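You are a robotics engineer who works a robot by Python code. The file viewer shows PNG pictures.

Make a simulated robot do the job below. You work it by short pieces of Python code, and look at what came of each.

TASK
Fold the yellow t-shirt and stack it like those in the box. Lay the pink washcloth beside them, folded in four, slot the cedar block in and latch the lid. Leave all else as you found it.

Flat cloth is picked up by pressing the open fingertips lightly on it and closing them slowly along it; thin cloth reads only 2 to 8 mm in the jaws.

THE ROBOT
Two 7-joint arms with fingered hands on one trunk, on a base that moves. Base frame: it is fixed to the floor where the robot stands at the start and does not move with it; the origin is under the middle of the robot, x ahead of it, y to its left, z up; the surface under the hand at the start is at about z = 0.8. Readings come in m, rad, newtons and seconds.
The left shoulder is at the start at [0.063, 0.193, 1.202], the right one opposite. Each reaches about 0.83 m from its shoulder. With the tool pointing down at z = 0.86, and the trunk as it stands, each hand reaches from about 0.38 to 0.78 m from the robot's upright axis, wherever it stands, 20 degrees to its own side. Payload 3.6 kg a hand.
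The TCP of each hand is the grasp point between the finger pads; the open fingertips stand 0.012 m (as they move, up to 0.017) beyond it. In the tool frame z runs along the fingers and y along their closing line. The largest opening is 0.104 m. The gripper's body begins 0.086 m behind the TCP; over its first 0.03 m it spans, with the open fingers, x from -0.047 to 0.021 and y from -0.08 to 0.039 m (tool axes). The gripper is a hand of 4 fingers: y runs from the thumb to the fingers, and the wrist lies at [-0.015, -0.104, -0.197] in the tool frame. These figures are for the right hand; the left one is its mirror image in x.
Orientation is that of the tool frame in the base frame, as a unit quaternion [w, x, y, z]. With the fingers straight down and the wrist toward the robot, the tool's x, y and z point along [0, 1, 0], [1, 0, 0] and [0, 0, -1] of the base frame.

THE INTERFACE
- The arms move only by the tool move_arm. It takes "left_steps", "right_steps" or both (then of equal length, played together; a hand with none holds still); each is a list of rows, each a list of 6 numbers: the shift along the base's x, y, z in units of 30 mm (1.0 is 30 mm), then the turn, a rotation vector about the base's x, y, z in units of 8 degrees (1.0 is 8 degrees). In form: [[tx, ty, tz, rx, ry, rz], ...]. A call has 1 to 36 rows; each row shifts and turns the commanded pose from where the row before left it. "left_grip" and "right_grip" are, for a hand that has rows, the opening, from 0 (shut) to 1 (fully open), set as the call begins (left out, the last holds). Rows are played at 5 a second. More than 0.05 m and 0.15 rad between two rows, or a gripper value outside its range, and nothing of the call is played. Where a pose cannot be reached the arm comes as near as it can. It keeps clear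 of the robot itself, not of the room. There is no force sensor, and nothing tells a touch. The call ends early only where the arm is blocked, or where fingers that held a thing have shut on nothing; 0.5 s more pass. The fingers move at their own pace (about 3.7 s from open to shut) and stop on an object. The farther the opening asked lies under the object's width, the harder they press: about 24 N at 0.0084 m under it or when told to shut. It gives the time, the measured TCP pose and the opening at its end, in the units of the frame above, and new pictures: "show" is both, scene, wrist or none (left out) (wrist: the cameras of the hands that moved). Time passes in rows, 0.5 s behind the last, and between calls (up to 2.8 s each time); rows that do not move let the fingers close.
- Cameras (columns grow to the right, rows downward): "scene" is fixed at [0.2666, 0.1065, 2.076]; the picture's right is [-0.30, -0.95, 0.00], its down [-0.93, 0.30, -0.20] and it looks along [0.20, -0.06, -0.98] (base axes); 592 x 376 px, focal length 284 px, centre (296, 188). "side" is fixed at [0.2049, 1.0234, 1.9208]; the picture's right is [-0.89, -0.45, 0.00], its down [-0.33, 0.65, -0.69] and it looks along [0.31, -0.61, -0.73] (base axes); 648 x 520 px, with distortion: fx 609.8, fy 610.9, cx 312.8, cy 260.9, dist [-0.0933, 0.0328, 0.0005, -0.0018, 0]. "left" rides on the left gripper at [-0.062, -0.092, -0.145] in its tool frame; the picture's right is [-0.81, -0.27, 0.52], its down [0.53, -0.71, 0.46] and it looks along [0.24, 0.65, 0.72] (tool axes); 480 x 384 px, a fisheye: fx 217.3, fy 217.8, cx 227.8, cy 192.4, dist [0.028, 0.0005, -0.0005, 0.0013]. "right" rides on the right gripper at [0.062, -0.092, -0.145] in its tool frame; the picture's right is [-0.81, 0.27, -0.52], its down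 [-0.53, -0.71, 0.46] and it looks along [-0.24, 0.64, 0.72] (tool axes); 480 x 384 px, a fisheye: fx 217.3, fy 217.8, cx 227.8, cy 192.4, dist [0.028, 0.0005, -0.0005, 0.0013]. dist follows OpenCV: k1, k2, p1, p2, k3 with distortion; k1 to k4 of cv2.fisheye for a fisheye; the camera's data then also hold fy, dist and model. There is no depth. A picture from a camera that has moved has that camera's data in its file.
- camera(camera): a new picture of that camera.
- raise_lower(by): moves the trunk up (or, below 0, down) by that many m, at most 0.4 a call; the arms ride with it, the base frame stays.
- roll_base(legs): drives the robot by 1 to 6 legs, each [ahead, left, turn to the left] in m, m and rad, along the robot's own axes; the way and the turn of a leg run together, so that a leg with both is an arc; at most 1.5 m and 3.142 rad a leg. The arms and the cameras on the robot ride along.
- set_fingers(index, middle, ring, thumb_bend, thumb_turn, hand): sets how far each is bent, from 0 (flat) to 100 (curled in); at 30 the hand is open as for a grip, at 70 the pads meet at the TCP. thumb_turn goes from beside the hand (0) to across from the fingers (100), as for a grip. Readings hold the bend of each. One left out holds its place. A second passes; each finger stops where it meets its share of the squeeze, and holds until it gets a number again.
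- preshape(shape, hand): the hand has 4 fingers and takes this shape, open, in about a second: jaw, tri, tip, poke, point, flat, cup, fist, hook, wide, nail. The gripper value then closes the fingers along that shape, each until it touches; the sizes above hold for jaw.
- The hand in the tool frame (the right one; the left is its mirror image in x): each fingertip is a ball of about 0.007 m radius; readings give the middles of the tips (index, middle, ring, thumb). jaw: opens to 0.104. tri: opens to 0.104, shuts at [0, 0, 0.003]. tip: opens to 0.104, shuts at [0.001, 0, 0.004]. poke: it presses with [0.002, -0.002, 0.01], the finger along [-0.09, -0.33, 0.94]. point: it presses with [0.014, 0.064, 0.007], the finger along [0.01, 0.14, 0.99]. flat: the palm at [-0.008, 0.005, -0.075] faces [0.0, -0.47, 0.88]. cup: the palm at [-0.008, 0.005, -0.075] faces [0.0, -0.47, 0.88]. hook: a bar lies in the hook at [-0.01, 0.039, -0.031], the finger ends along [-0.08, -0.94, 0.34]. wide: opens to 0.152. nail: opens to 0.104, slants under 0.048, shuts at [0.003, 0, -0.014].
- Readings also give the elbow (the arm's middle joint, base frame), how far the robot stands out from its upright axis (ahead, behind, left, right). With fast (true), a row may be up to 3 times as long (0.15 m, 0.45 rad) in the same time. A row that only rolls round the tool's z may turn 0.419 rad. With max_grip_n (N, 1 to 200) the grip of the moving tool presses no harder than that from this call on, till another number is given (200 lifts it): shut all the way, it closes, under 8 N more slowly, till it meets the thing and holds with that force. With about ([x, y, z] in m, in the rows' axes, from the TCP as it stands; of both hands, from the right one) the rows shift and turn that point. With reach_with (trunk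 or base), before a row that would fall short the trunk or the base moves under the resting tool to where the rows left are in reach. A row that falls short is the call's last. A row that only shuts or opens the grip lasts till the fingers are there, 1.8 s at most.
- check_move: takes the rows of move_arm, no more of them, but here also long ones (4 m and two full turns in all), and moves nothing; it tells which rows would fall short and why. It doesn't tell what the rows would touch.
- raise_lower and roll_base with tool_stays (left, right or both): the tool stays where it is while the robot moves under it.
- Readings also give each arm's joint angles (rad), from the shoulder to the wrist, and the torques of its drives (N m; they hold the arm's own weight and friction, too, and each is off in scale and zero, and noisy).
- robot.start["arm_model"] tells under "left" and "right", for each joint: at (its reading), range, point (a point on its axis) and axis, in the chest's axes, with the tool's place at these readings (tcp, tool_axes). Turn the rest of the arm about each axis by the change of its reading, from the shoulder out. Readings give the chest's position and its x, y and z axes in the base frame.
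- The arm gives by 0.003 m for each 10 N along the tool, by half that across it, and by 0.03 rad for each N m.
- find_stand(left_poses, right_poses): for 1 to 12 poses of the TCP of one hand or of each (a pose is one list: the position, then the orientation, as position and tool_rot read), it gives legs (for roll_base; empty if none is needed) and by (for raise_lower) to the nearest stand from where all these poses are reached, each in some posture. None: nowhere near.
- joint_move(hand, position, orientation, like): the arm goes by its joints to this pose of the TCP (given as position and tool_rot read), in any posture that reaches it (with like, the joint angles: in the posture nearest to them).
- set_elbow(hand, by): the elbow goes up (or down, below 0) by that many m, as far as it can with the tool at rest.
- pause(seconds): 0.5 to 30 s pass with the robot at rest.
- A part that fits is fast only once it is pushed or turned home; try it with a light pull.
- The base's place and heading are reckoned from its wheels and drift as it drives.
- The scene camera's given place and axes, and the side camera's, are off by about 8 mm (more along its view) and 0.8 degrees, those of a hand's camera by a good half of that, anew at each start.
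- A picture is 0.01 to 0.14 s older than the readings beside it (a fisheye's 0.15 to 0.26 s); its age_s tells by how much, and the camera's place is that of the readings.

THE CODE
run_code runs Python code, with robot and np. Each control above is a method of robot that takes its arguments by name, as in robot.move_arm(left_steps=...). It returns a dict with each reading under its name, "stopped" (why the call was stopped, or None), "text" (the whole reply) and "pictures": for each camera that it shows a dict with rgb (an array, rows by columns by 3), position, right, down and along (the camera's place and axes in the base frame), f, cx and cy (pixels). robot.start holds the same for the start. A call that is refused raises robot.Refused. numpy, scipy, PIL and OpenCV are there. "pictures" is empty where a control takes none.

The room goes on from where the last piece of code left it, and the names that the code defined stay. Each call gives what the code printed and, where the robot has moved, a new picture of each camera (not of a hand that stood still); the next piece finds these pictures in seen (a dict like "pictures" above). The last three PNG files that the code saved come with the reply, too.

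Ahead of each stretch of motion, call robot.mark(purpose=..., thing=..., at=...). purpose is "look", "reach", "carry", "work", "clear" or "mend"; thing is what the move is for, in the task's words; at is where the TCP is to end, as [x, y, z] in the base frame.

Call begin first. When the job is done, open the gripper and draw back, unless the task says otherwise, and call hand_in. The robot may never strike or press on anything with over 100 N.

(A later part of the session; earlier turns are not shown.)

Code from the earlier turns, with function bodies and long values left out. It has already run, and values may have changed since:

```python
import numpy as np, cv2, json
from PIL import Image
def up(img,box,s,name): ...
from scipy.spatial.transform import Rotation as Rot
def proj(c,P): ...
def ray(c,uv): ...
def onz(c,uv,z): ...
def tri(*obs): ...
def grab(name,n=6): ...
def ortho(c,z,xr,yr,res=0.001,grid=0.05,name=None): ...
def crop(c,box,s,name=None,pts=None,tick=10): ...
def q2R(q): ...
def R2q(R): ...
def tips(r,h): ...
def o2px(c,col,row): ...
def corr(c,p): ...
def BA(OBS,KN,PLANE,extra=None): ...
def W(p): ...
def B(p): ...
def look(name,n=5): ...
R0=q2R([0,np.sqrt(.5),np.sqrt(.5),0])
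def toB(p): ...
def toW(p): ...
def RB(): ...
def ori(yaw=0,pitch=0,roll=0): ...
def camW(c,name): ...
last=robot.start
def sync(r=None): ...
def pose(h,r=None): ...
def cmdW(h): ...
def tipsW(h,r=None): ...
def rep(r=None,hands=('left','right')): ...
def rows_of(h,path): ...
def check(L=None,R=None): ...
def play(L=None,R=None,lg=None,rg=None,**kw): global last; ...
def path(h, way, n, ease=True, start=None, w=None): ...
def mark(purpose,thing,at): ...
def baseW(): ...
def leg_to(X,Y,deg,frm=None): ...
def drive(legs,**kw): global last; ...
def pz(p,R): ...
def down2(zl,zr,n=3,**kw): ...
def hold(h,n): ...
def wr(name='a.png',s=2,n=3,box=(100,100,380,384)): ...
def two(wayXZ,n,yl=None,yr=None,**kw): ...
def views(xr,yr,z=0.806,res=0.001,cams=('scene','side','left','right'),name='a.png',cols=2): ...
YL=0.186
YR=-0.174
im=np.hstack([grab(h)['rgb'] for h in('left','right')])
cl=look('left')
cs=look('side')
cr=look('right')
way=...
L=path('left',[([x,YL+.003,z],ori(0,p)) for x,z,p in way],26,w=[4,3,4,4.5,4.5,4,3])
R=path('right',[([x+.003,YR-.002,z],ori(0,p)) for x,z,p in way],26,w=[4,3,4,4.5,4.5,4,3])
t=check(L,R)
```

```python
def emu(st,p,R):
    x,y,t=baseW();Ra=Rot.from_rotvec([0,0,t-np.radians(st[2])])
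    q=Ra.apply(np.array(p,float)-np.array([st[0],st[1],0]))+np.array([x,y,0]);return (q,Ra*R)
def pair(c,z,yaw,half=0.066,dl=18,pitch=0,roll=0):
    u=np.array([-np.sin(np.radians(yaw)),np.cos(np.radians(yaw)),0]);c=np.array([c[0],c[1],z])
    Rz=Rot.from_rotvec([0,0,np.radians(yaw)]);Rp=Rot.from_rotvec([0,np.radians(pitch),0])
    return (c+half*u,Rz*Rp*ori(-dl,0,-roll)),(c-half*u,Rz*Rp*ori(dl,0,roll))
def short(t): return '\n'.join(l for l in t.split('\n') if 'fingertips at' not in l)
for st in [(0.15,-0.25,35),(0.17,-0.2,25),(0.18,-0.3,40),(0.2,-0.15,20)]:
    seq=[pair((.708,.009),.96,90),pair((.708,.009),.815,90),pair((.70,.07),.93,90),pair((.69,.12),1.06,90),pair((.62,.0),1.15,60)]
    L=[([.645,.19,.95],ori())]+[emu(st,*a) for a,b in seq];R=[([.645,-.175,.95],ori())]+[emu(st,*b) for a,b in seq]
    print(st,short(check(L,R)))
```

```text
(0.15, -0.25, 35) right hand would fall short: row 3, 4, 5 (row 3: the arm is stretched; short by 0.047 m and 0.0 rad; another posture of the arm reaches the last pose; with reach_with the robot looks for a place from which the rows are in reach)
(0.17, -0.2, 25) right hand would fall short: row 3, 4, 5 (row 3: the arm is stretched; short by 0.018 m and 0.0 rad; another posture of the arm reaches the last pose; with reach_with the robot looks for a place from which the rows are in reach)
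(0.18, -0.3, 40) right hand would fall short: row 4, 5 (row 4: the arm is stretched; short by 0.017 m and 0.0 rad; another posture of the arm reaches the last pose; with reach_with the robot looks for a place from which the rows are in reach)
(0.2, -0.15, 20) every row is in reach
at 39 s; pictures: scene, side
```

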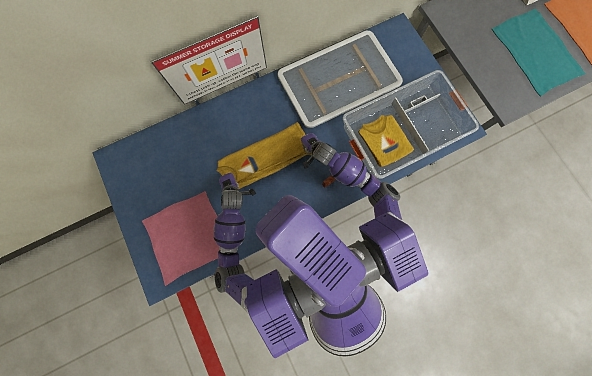

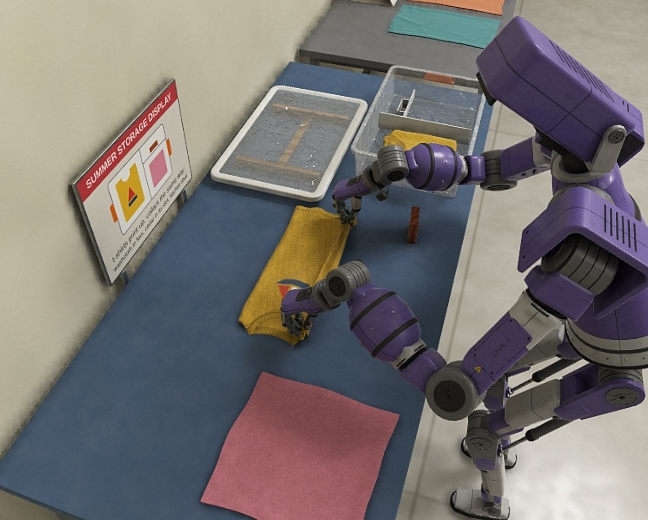

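```python
stA=(0.2,-0.14,21);stB=(0.02,-0.513,0)
def rel(st,d,l=0): 
    t=np.radians(st[2]);return (st[0]+d*np.cos(t)-l*np.sin(t),st[1]+d*np.sin(t)+l*np.cos(t))
seq=[(stA,pair((.708,.009),.96,90)),(stA,pair((.708,.009),.815,90)),(stA,pair((.705,.07),.92,90)),(stA,pair((.70,.13),1.05,90)),(stA,pair((.69,.10),1.12,70)),(stA,pair(rel(stA,.58),1.15,21)),
(stB,pair((.63,-.513),1.15,0)),(stB,pair((.63,-.513),1.06,0)),(stB,pair((.53,-.513),.97,0)),(stB,pair((.44,-.513),.875,0))]
L=[([.645,.19,.95],ori())]+[emu(st,*ab[0]) for st,ab in seq];R=[([.645,-.175,.95],ori())]+[emu(st,*ab[1]) for st,ab in seq]
print(short(check(L,R)))
for a,b in zip(L[1:3],R[1:3]): print(a[0],(a[1]*R0.inv()).as_euler('ZYX',degrees=True),b[0],(b[1]*R0.inv()).as_euler('ZYX',degrees=True))
```

```text
every row is in reach
[ 0.5596 -0.0097  0.96  ] [50.8787  0.      0.    ] [ 0.6827 -0.0573  0.96  ] [86.8787  0.      0.    ]
[ 0.5596 -0.0097  0.815 ] [50.8787  0.      0.    ] [ 0.6827 -0.0573  0.815 ] [86.8787  0.      0.    ]
at 39 s; pictures: scene, side
```

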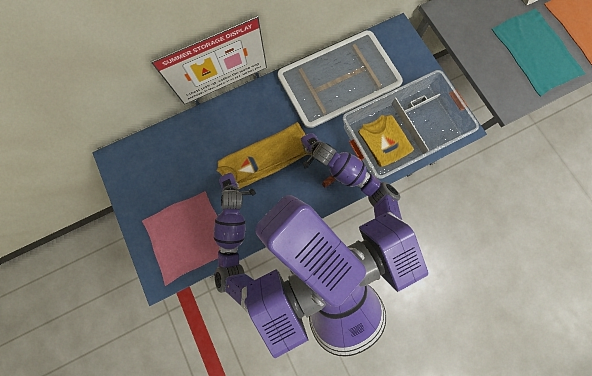

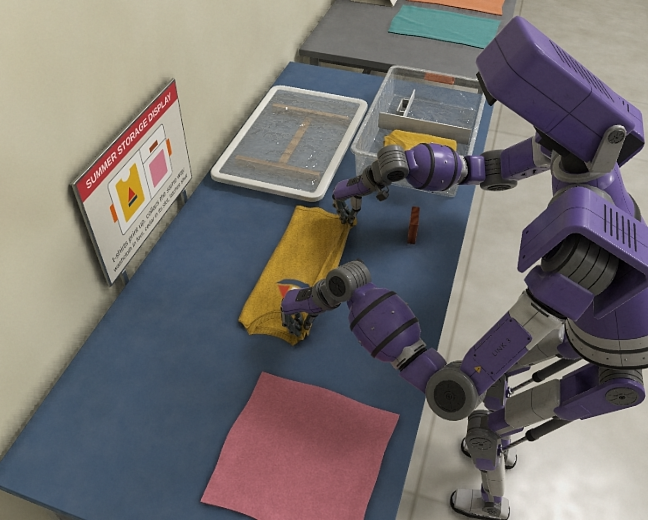

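```python
mark('clear','yellow t-shirt',[.62,YL,.93])
L=path('left',[([.638,YL+.003,.824],ori())],2,ease=False);R=path('right',[([.641,YR-.002,.824],ori())],2,ease=False)
play(L,R)
L=path('left',[([.627,YL+.003,.827],ori())],4,ease=False);R=path('right',[([.630,YR-.002,.827],ori())],4,ease=False)
L+=path('left',[([.622,YL+.003,.87],ori()),([.61,YL-.01,.93],ori(8))],8,start=L[-1]);R+=path('right',[([.626,YR-.002,.87],ori()),([.635,YR+.01,.93],ori(10))],8,start=R[-1])
play(L,R,lg=.48,rg=.48);rep()
views((0.5,0.9),(-0.28,0.32),z=0.81,res=0.0008)
```

```text
t 42.2 stopped: None base [0.0911, 0.0238, 0.141] chest [0.1332, 0.0286, 1.2099]
left [0.6105 0.1765 0.9297] ypr [ 8.1 -0.2 -0. ] err mm [ 0.5  0.5 -0.3] w 0.0499 elbow [0.319 0.333 0.969]
    tipz [0.9258 0.9262 0.9294 0.9266] bend [51.0, 51.0, 51.0, 51.0, 100.0] tq [11.89, 1.87, 3.54, 3.31, -0.54, 0.57, -0.04]
right [ 0.6353 -0.1634  0.9303] ypr [10.1  0.1 -0.2] err mm [0.3 0.6 0.3] w 0.0495 elbow [ 0.325 -0.345  0.996]
    tipz [0.9263 0.9268 0.93   0.9277] bend [51.0, 51.0, 51.0, 50.0, 100.0] tq [12.91, 3.71, 5.58, 3.86, -0.24, 0.56, 0.04]
at 42 s; pictures: scene, right, left, side, a.png
```

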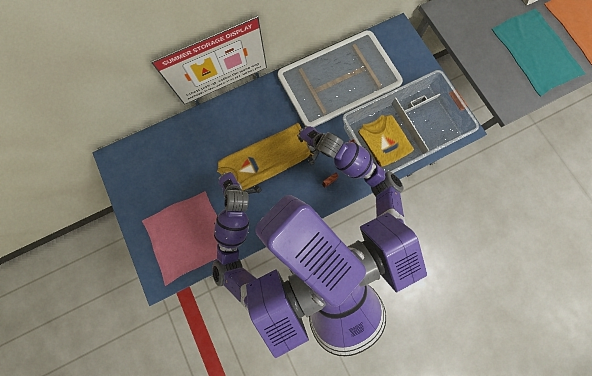

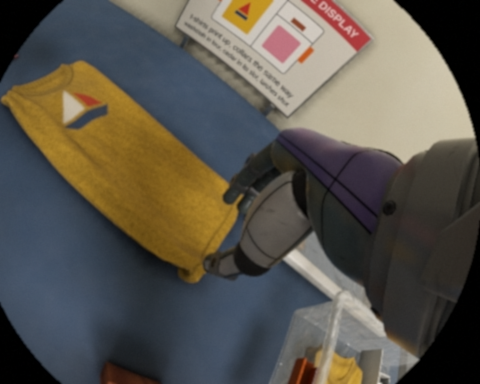

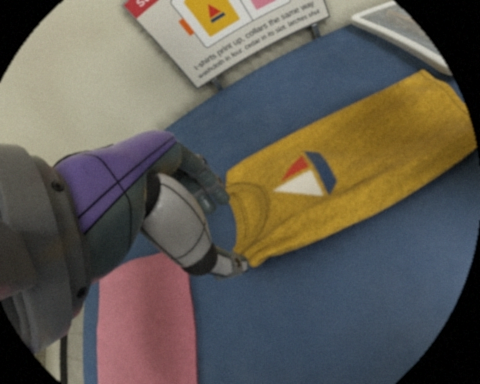

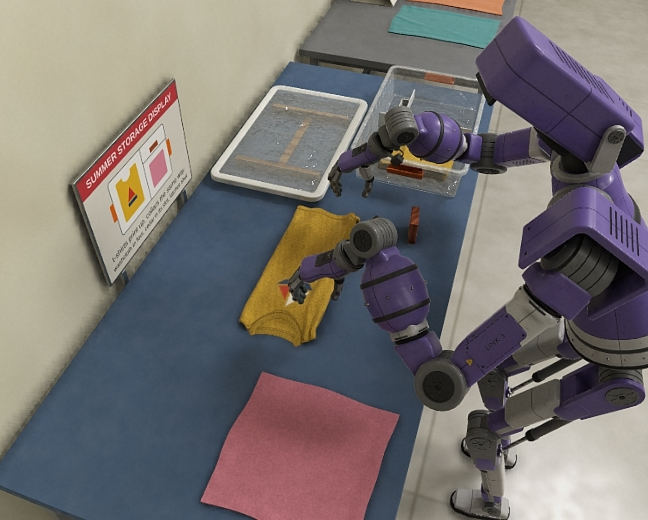

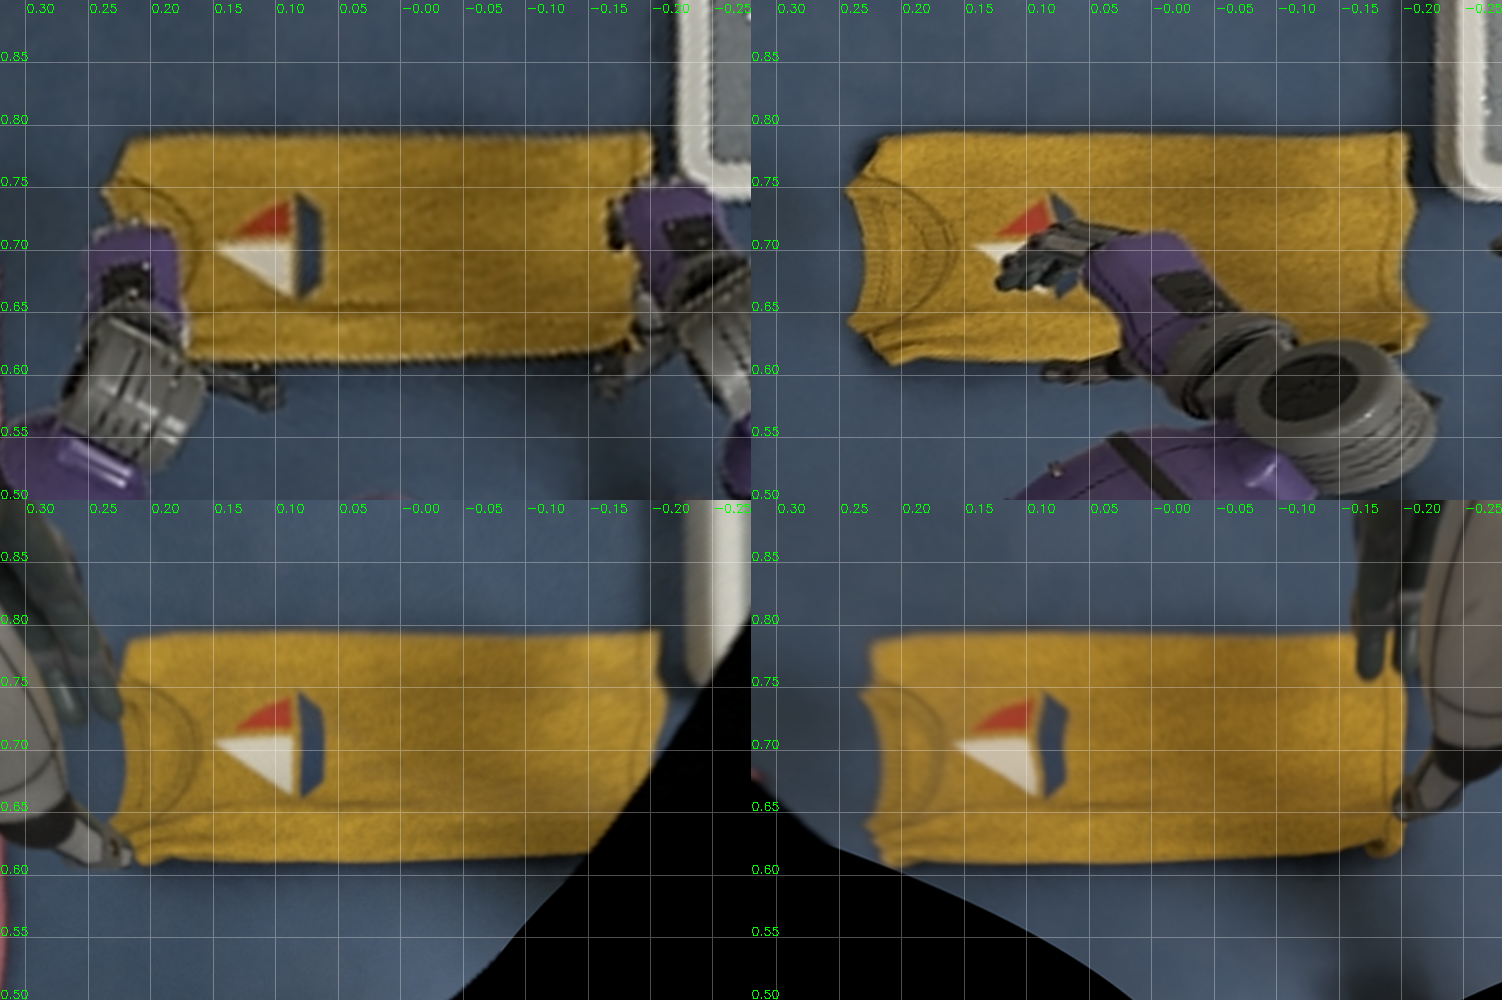

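```python
XC=0.701;YM=0.009
stA=(0.195,-0.14,21)
a,b=pair((XC,YM),.96,90)
la,rb=emu(stA,*a),emu(stA,*b)
L=path('left',[([.57,.09,.955],ori(32)),la],16);R=path('right',[([.675,-.10,.955],ori(50)),rb],16)
t=check(L,R);print(short(t))
mark('reach','yellow t-shirt',a[0])
if t.startswith('every'): play(L,R);rep();print(last['left_joint angles'],last['right_joint angles'],last['stands out'])
```

```text
every row is in reach
t 45.9 stopped: None base [0.0911, 0.0238, 0.141] chest [0.133, 0.0285, 1.2108]
left [ 0.5582 -0.0092  0.9605] ypr [50.9 -0.2  0.1] err mm [ 0.5 -0.2  0.5] w 0.0499 elbow [0.467 0.206 1.186]
    tipz [0.9566 0.957  0.9603 0.9574] bend [51.0, 51.0, 51.0, 51.0, 100.0] tq [14.17, 0.15, 5.85, -0.42, -0.76, -0.29, -0.05]
right [ 0.6822 -0.0556  0.9605] ypr [86.8 -0.1 -0. ] err mm [1.4 1.  0.5] w 0.0495 elbow [ 0.431 -0.257  1.077]
    tipz [0.9567 0.9571 0.9603 0.9577] bend [51.0, 51.0, 51.0, 50.0, 100.0] tq [17.0, 0.07, 4.5, 3.73, 0.51, 0.43, -0.03]
[1.965, 0.112, -1.667, 1.731, 1.112, -1.998, 2.449] [1.51, 0.29, -0.646, 1.11, 1.312, -1.588, -0.983] [0.65, 0.26, 0.26, 0.34]
at 46 s; pictures: scene, right, left, side
```

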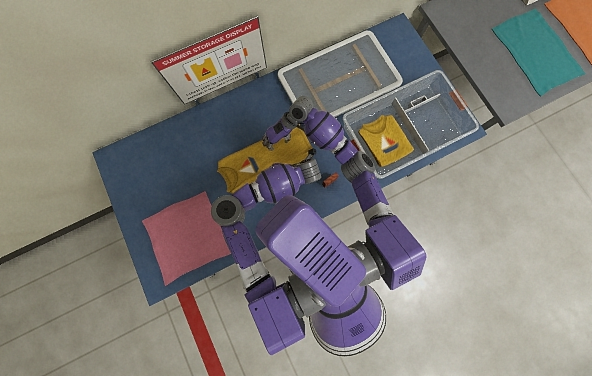

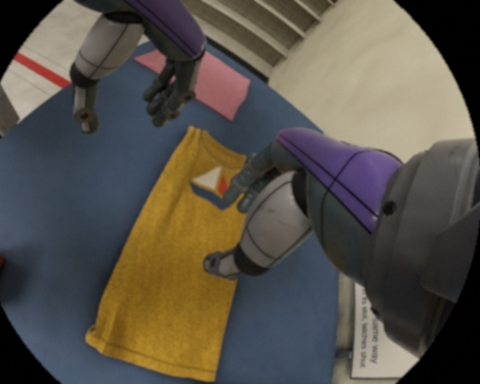

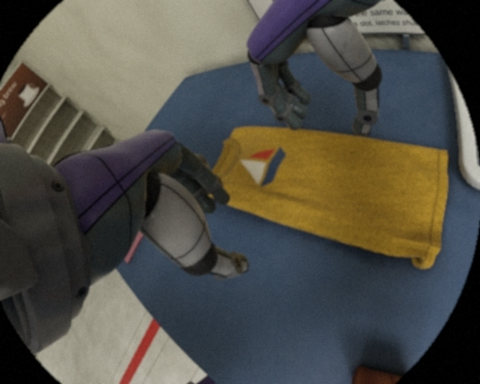

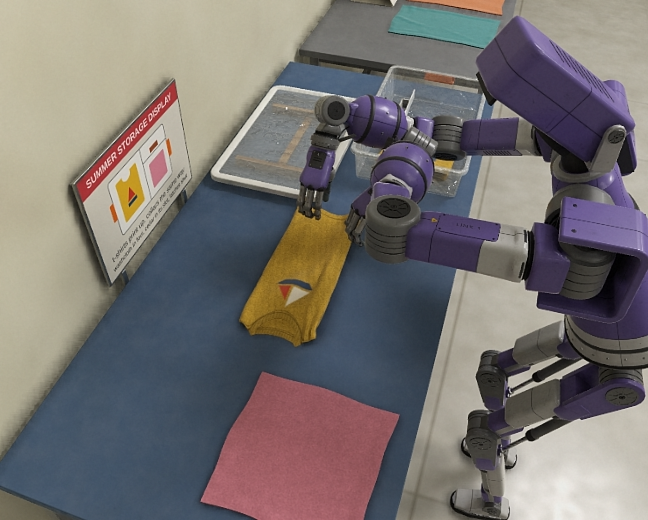

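```python
for st in [(0.195,-0.14,21),(0.2,-0.2,30),(0.2,-0.17,28),(0.2,-0.24,35)]:
    seq=[(st,pair((XC,YM),.96,90)),(st,pair((XC,YM),.815,90)),(st,pair((XC,.07),.92,90)),(st,pair((XC,.13),1.05,90)),(st,pair((.69,.10),1.12,70)),(st,pair(rel(st,.58),1.15,st[2])),
    (stB,pair((.63,-.513),1.15,0)),(stB,pair((.63,-.513),1.06,0)),(stB,pair((.53,-.513),.97,0)),(stB,pair((.44,-.513),.875,0))]
    L=[emu(s,*ab[0]) for s,ab in seq];R=[emu(s,*ab[1]) for s,ab in seq]
    print(st,short(check(L,R)))
```

```text
(0.195, -0.14, 21) every row is in reach
(0.2, -0.2, 30) every row is in reach
(0.2, -0.17, 28) every row is in reach
(0.2, -0.24, 35) right hand would fall short: row 4 (row 4: the arm is stretched; short by 0.01 m and 0.0 rad; another posture of the arm reaches the last pose; with reach_with the robot looks for a place from which the rows are in reach)
at 46 s; pictures: scene, side
```

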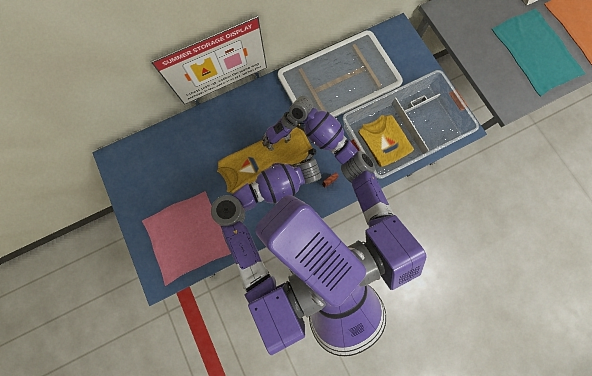

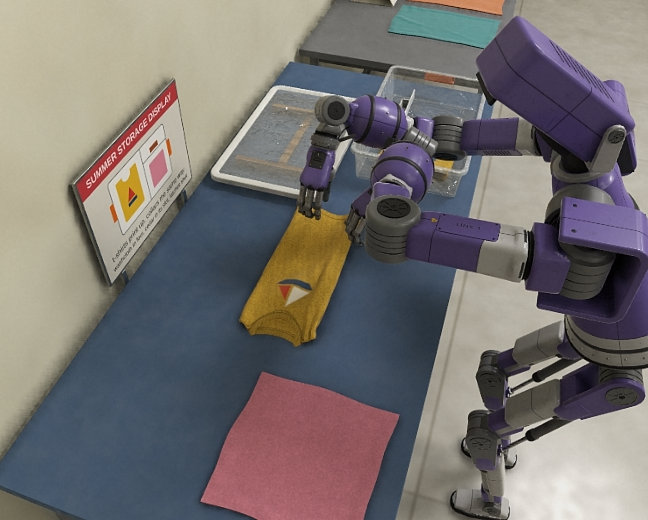

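```python
stA=(0.19,-0.17,25)
mark('reach','yellow t-shirt',pair((XC,YM),.96,90)[0][0])
drive([leg_to(*stA)]);rep()
views((0.45,0.9),(-0.28,0.32),z=0.81,res=0.0008)
```

```text
stopped None baseW [ 0.1829 -0.1692  0.4239]
t 48.3 stopped: None base [0.2052, -0.1414, 0.567] chest [0.2426, -0.1184, 1.2107]
left [0.6145 0.0081 0.9602] ypr [75.6 -0.2  0. ] err mm [0. 0. 0.] w 0.0499 elbow [0.443 0.165 1.185]
    tipz [0.9563 0.9567 0.9599 0.9571] bend [51.0, 51.0, 51.0, 51.0, 100.0] tq [14.46, -0.46, 6.21, -0.13, -0.7, -0.32, 0.03]
right [0.7462 0.0171 0.9604] ypr [111.5   0.    0. ] err mm [0. 0. 0.] w 0.0495 elbow [ 0.602 -0.272  1.076]
    tipz [0.9565 0.9569 0.9601 0.9577] bend [51.0, 51.0, 51.0, 50.0, 100.0] tq [16.84, 0.88, 4.77, 3.95, 0.53, 0.42, 0.01]
at 48 s; pictures: scene, right, left, side, a.png
```

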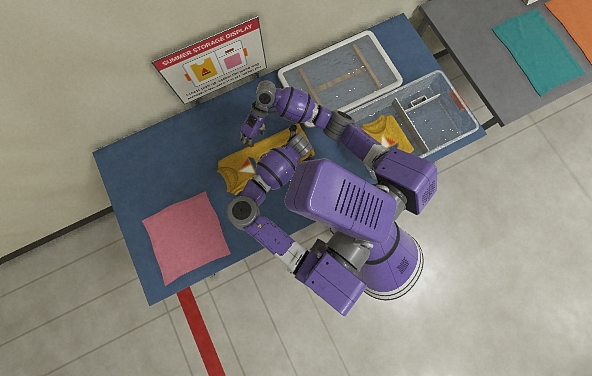

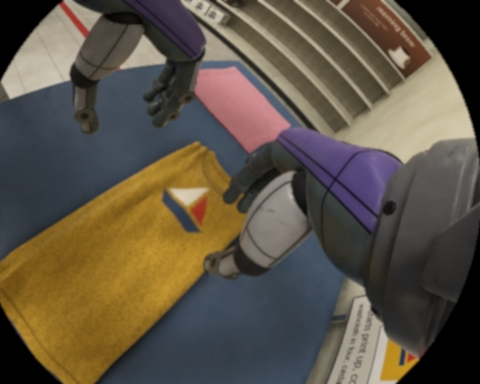

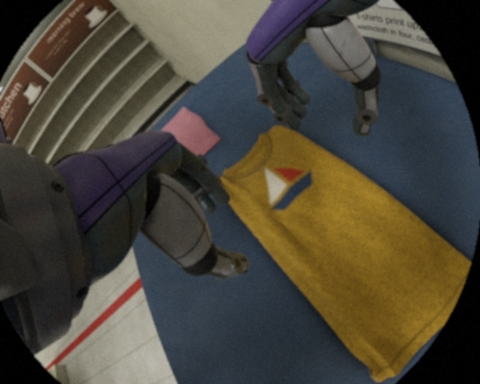

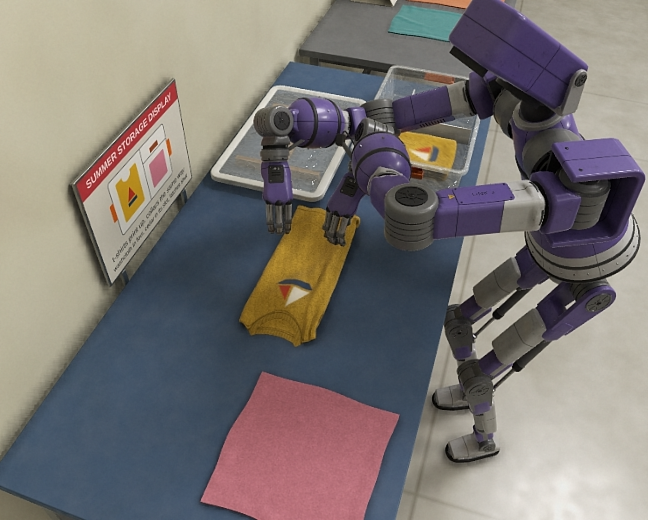

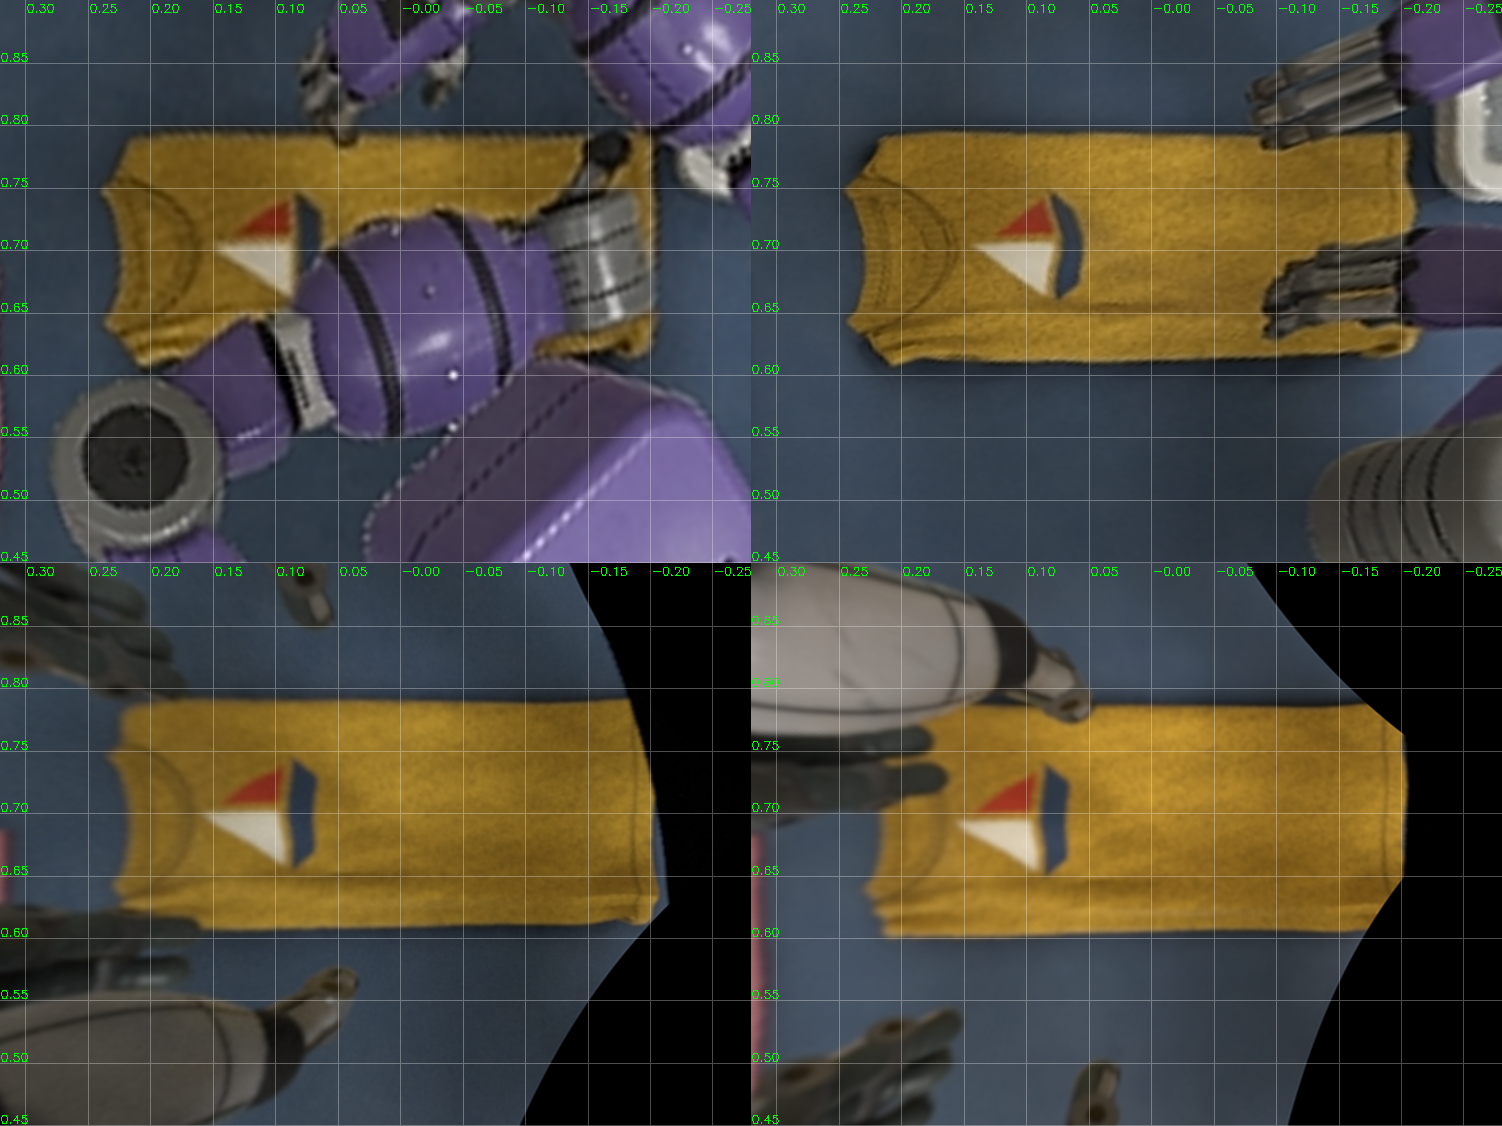

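```python
DR=np.array([-0.004,0.001,0.])
HALF=0.064
def gopair(way,n,w=None,**kw):
    L=path('left',[a for a,b in way],n,w=w);R=path('right',[b for a,b in way],n,w=w)
    t=check(L,R)
    if not t.startswith('every'): print(short(t));return False
    play(L,R,**kw);return True
mark('reach','yellow t-shirt',pair((XC,YM),.815,90,HALF)[0][0])
gopair([pair((XC,YM),.87,90,HALF,pitch=-.7),pair((XC,YM),.83,90,HALF,pitch=-.7),pair((XC,YM),.8155,90,HALF,pitch=-.7)],12,w=[4,2.5,2.5]);rep()
wr()
```

```text
t 51.1 stopped: None base [0.2055, -0.1416, 0.567] chest [0.2433, -0.1189, 1.2108]
left [0.638  0.0085 0.8166] ypr [72.4 -0.8  0.2] err mm [ 1.  -0.5  1.1] w 0.0499 elbow [0.45  0.135 1.128]
    tipz [0.813  0.8135 0.8167 0.8132] bend [51.0, 51.0, 51.0, 51.0, 100.0] tq [13.11, -1.41, 4.76, -0.29, -0.58, -0.12, -0.06]
right [0.7657 0.0085 0.8159] ypr [108.2  -0.4  -0.1] err mm [ 0.7 -0.5  0.4] w 0.0495 elbow [ 0.583 -0.262  1.036]
    tipz [0.8122 0.8127 0.8159 0.8129] bend [51.0, 51.0, 51.0, 50.0, 100.0] tq [16.02, 0.17, 3.35, 4.24, 0.49, 0.17, -0.03]
at 51 s; pictures: scene, right, left, side, a.png
```

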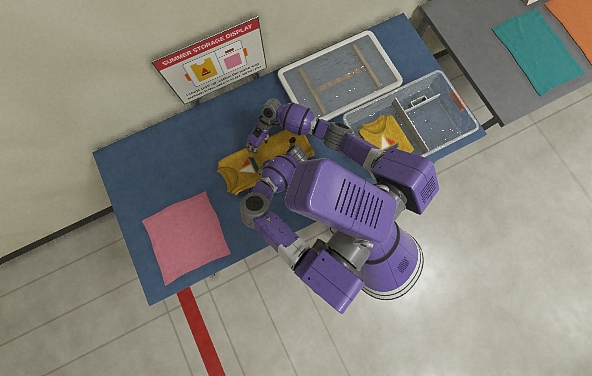

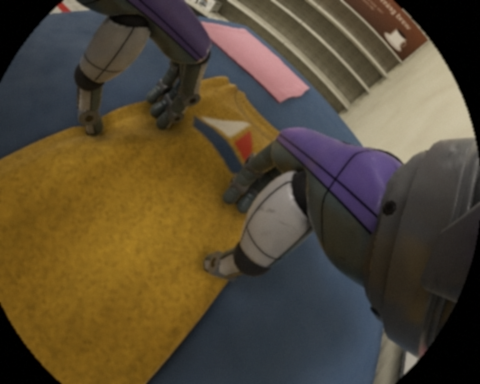

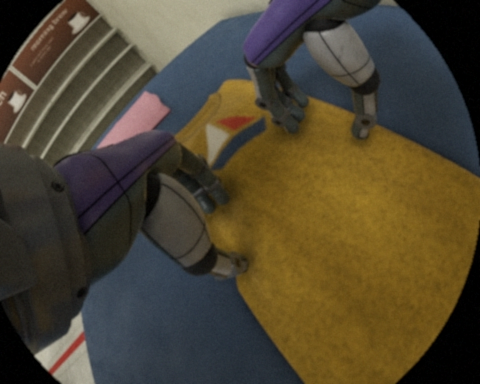

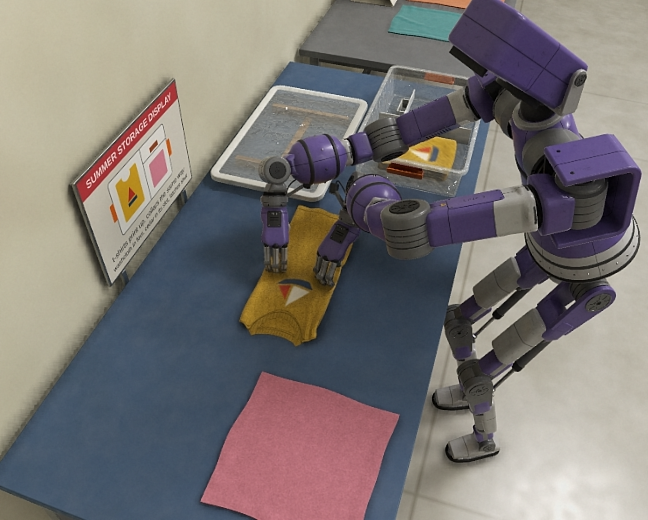

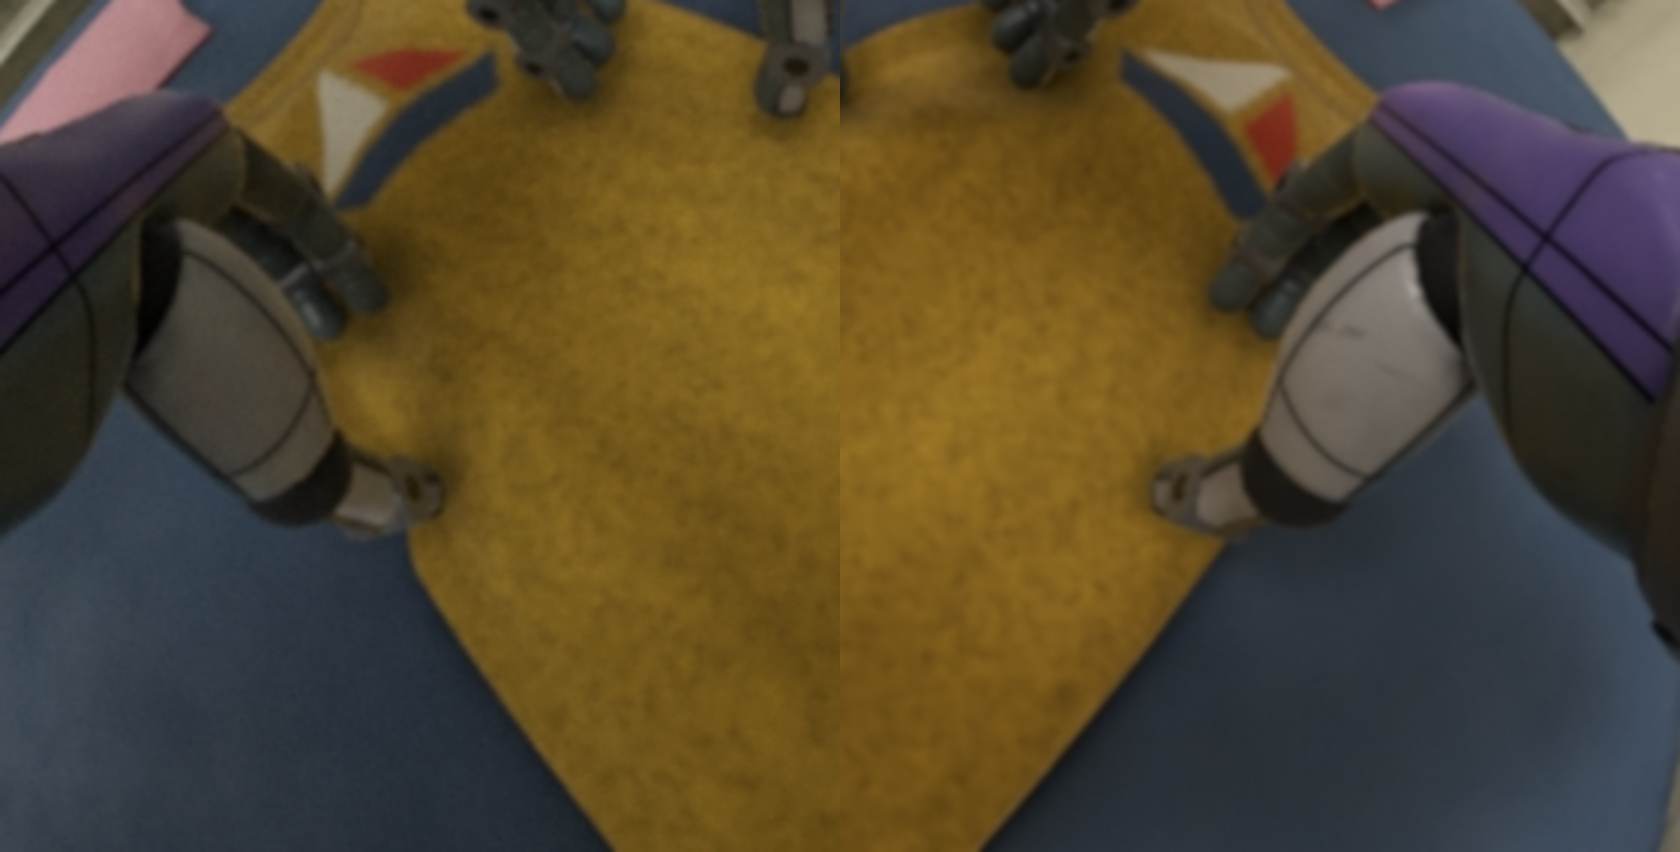

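```python
mark('work','yellow t-shirt',pair((XC,YM+.02),.814,90,HALF)[0][0])
gopair([pair((XC,YM),.8138,90,HALF,pitch=-.7)],1)
a,b=pair((XC,YM+.021),.8135,90,HALF,pitch=-.7)
L=path('left',[a],8,ease=False);R=path('right',[b],8,ease=False);L+=[L[-1]]*3;R+=[R[-1]]*3
play(L,R,lg=0,rg=0);rep()
def wr2(name='a.png'):
    im=np.hstack([grab(h,4)['rgb'] for h in('left','right')]);Image.fromarray(im).resize((1920,768),Image.BICUBIC).save(name)
wr2();crop(grab('side'),(220,170,400,360),6,'b.png',tick=0);
```

```text
t 54.3 stopped: None base [0.2055, -0.1416, 0.567] chest [0.2429, -0.1191, 1.2108]
left [0.6383 0.0301 0.8163] ypr [71.9 -0.9 -0. ] err mm [1.3 0.1 2.8] w 0.0 elbow [0.444 0.152 1.13 ]
    tipz [0.8109 0.8106 0.8158 0.8106] bend [67.0, 70.0, 72.0, 70.0, 100.0] tq [11.0, -1.12, 3.69, 0.43, 0.2, 0.14, -0.14]
right [0.7649 0.0302 0.8161] ypr [108.3  -0.6  -0.1] err mm [-0.1  0.2  2.6] w 0.0 elbow [ 0.583 -0.239  1.046]
    tipz [0.812  0.812  0.8152 0.8114] bend [70.0, 71.0, 71.0, 67.0, 100.0] tq [15.79, 1.14, 2.81, 3.28, -0.01, 0.26, -0.09]
at 55 s; pictures: scene, right, left, side, a.png, b.png
```

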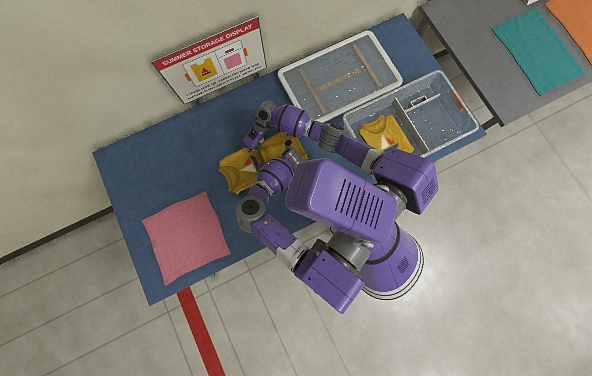

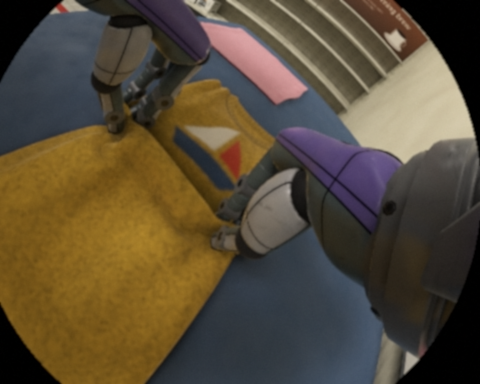

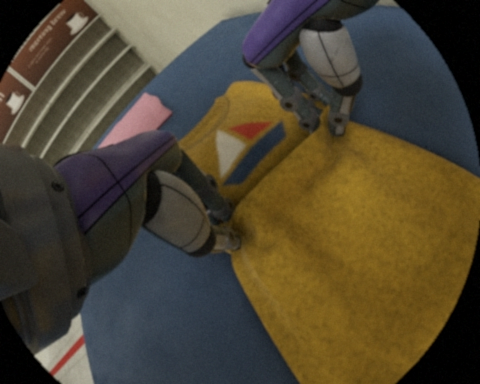

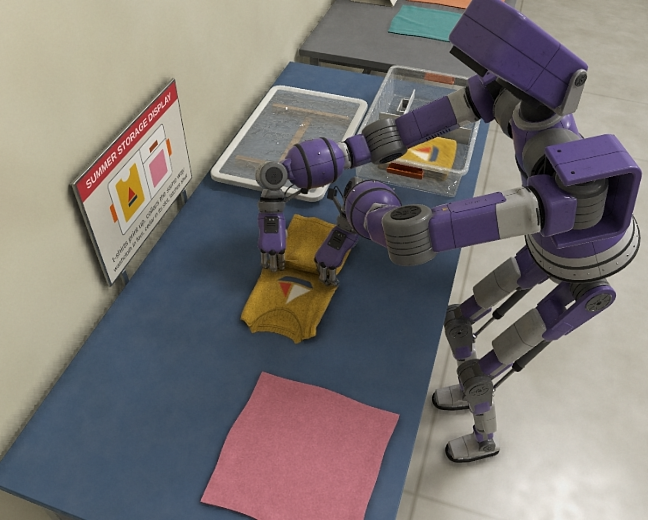

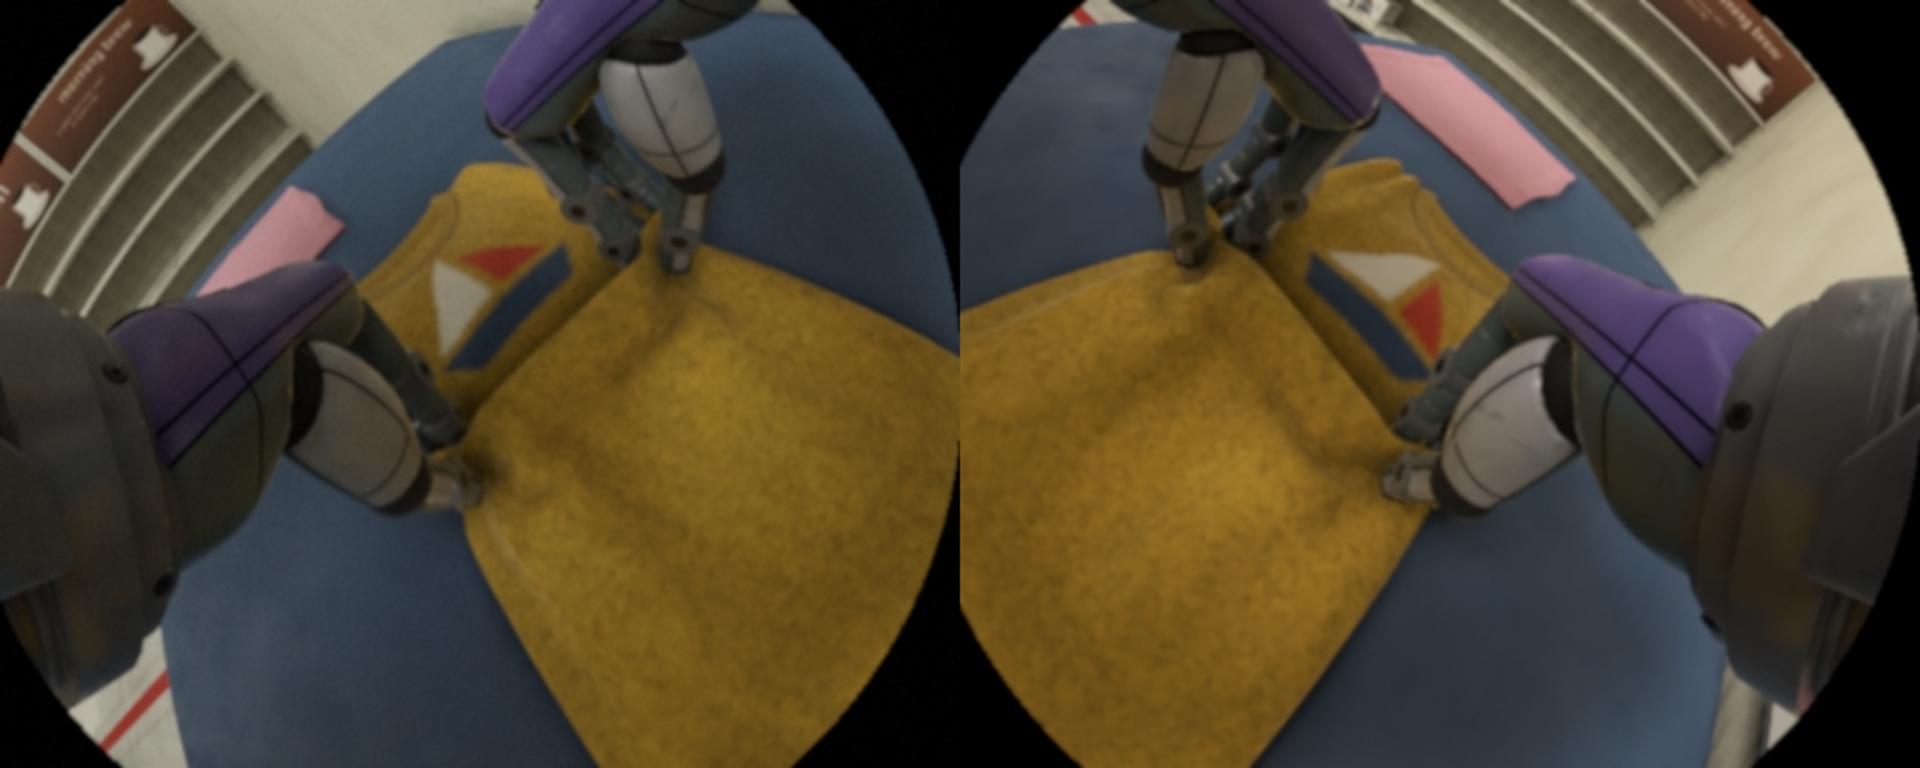

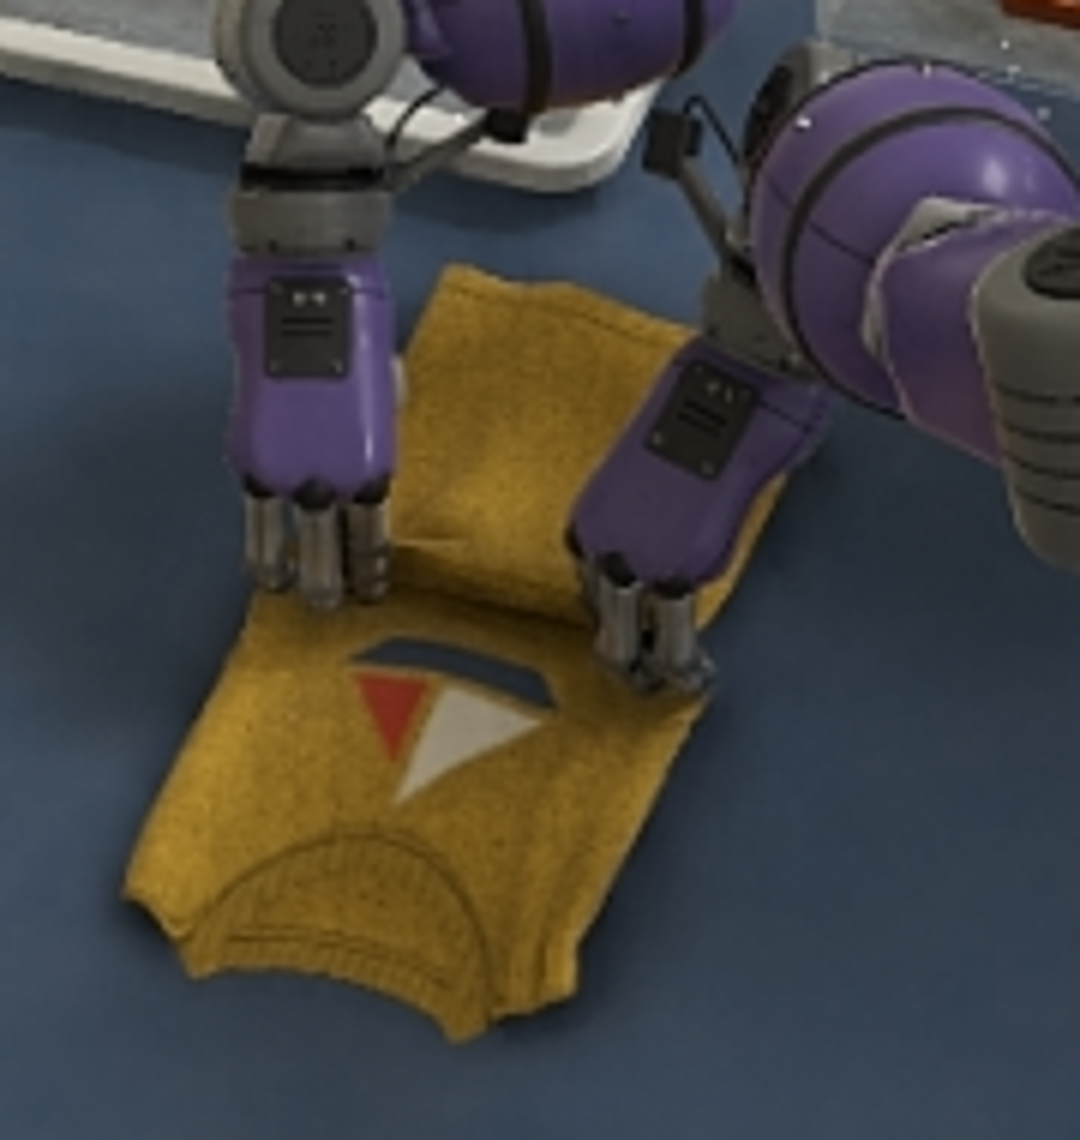

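```python
mark('work','yellow t-shirt',pair((XC,.135),1.06,90,HALF)[0][0])
H2=HALF+.002
gopair([pair((XC,.036),.85,90,H2),pair((XC,.07),.925,90,H2),pair((XC-.003,.115),1.0,90,H2),pair((XC-.008,.135),1.06,90,H2)],24);rep()
wr2();crop(grab('side'),(220,150,440,370),5,'b.png',tick=0);
```

```text
t 60.3 stopped: None base [0.2055, -0.1416, 0.567] chest [0.2441, -0.1183, 1.2084]
left [0.6277 0.1348 1.06  ] ypr [71.9  0.1 -0. ] err mm [ 0.7 -0.2  0. ] w 0.0 elbow [0.377 0.242 1.291]
    tipz [1.0547 1.0558 1.059  1.0557] bend [68.0, 70.0, 71.0, 69.0, 100.0] tq [14.72, 0.47, 6.18, -1.91, -0.7, -0.37, -0.04]
right [0.7577 0.1339 1.0596] ypr [108.   -0.1   0.2] err mm [-1.3 -1.1 -0.4] w 0.0 elbow [ 0.574 -0.134  1.229]
    tipz [1.0555 1.056  1.0586 1.055 ] bend [70.0, 71.0, 71.0, 67.0, 100.0] tq [19.27, 0.65, 1.98, 3.59, 0.48, 0.42, -0.06]
at 61 s; pictures: scene, right, left, side, a.png, b.png
```

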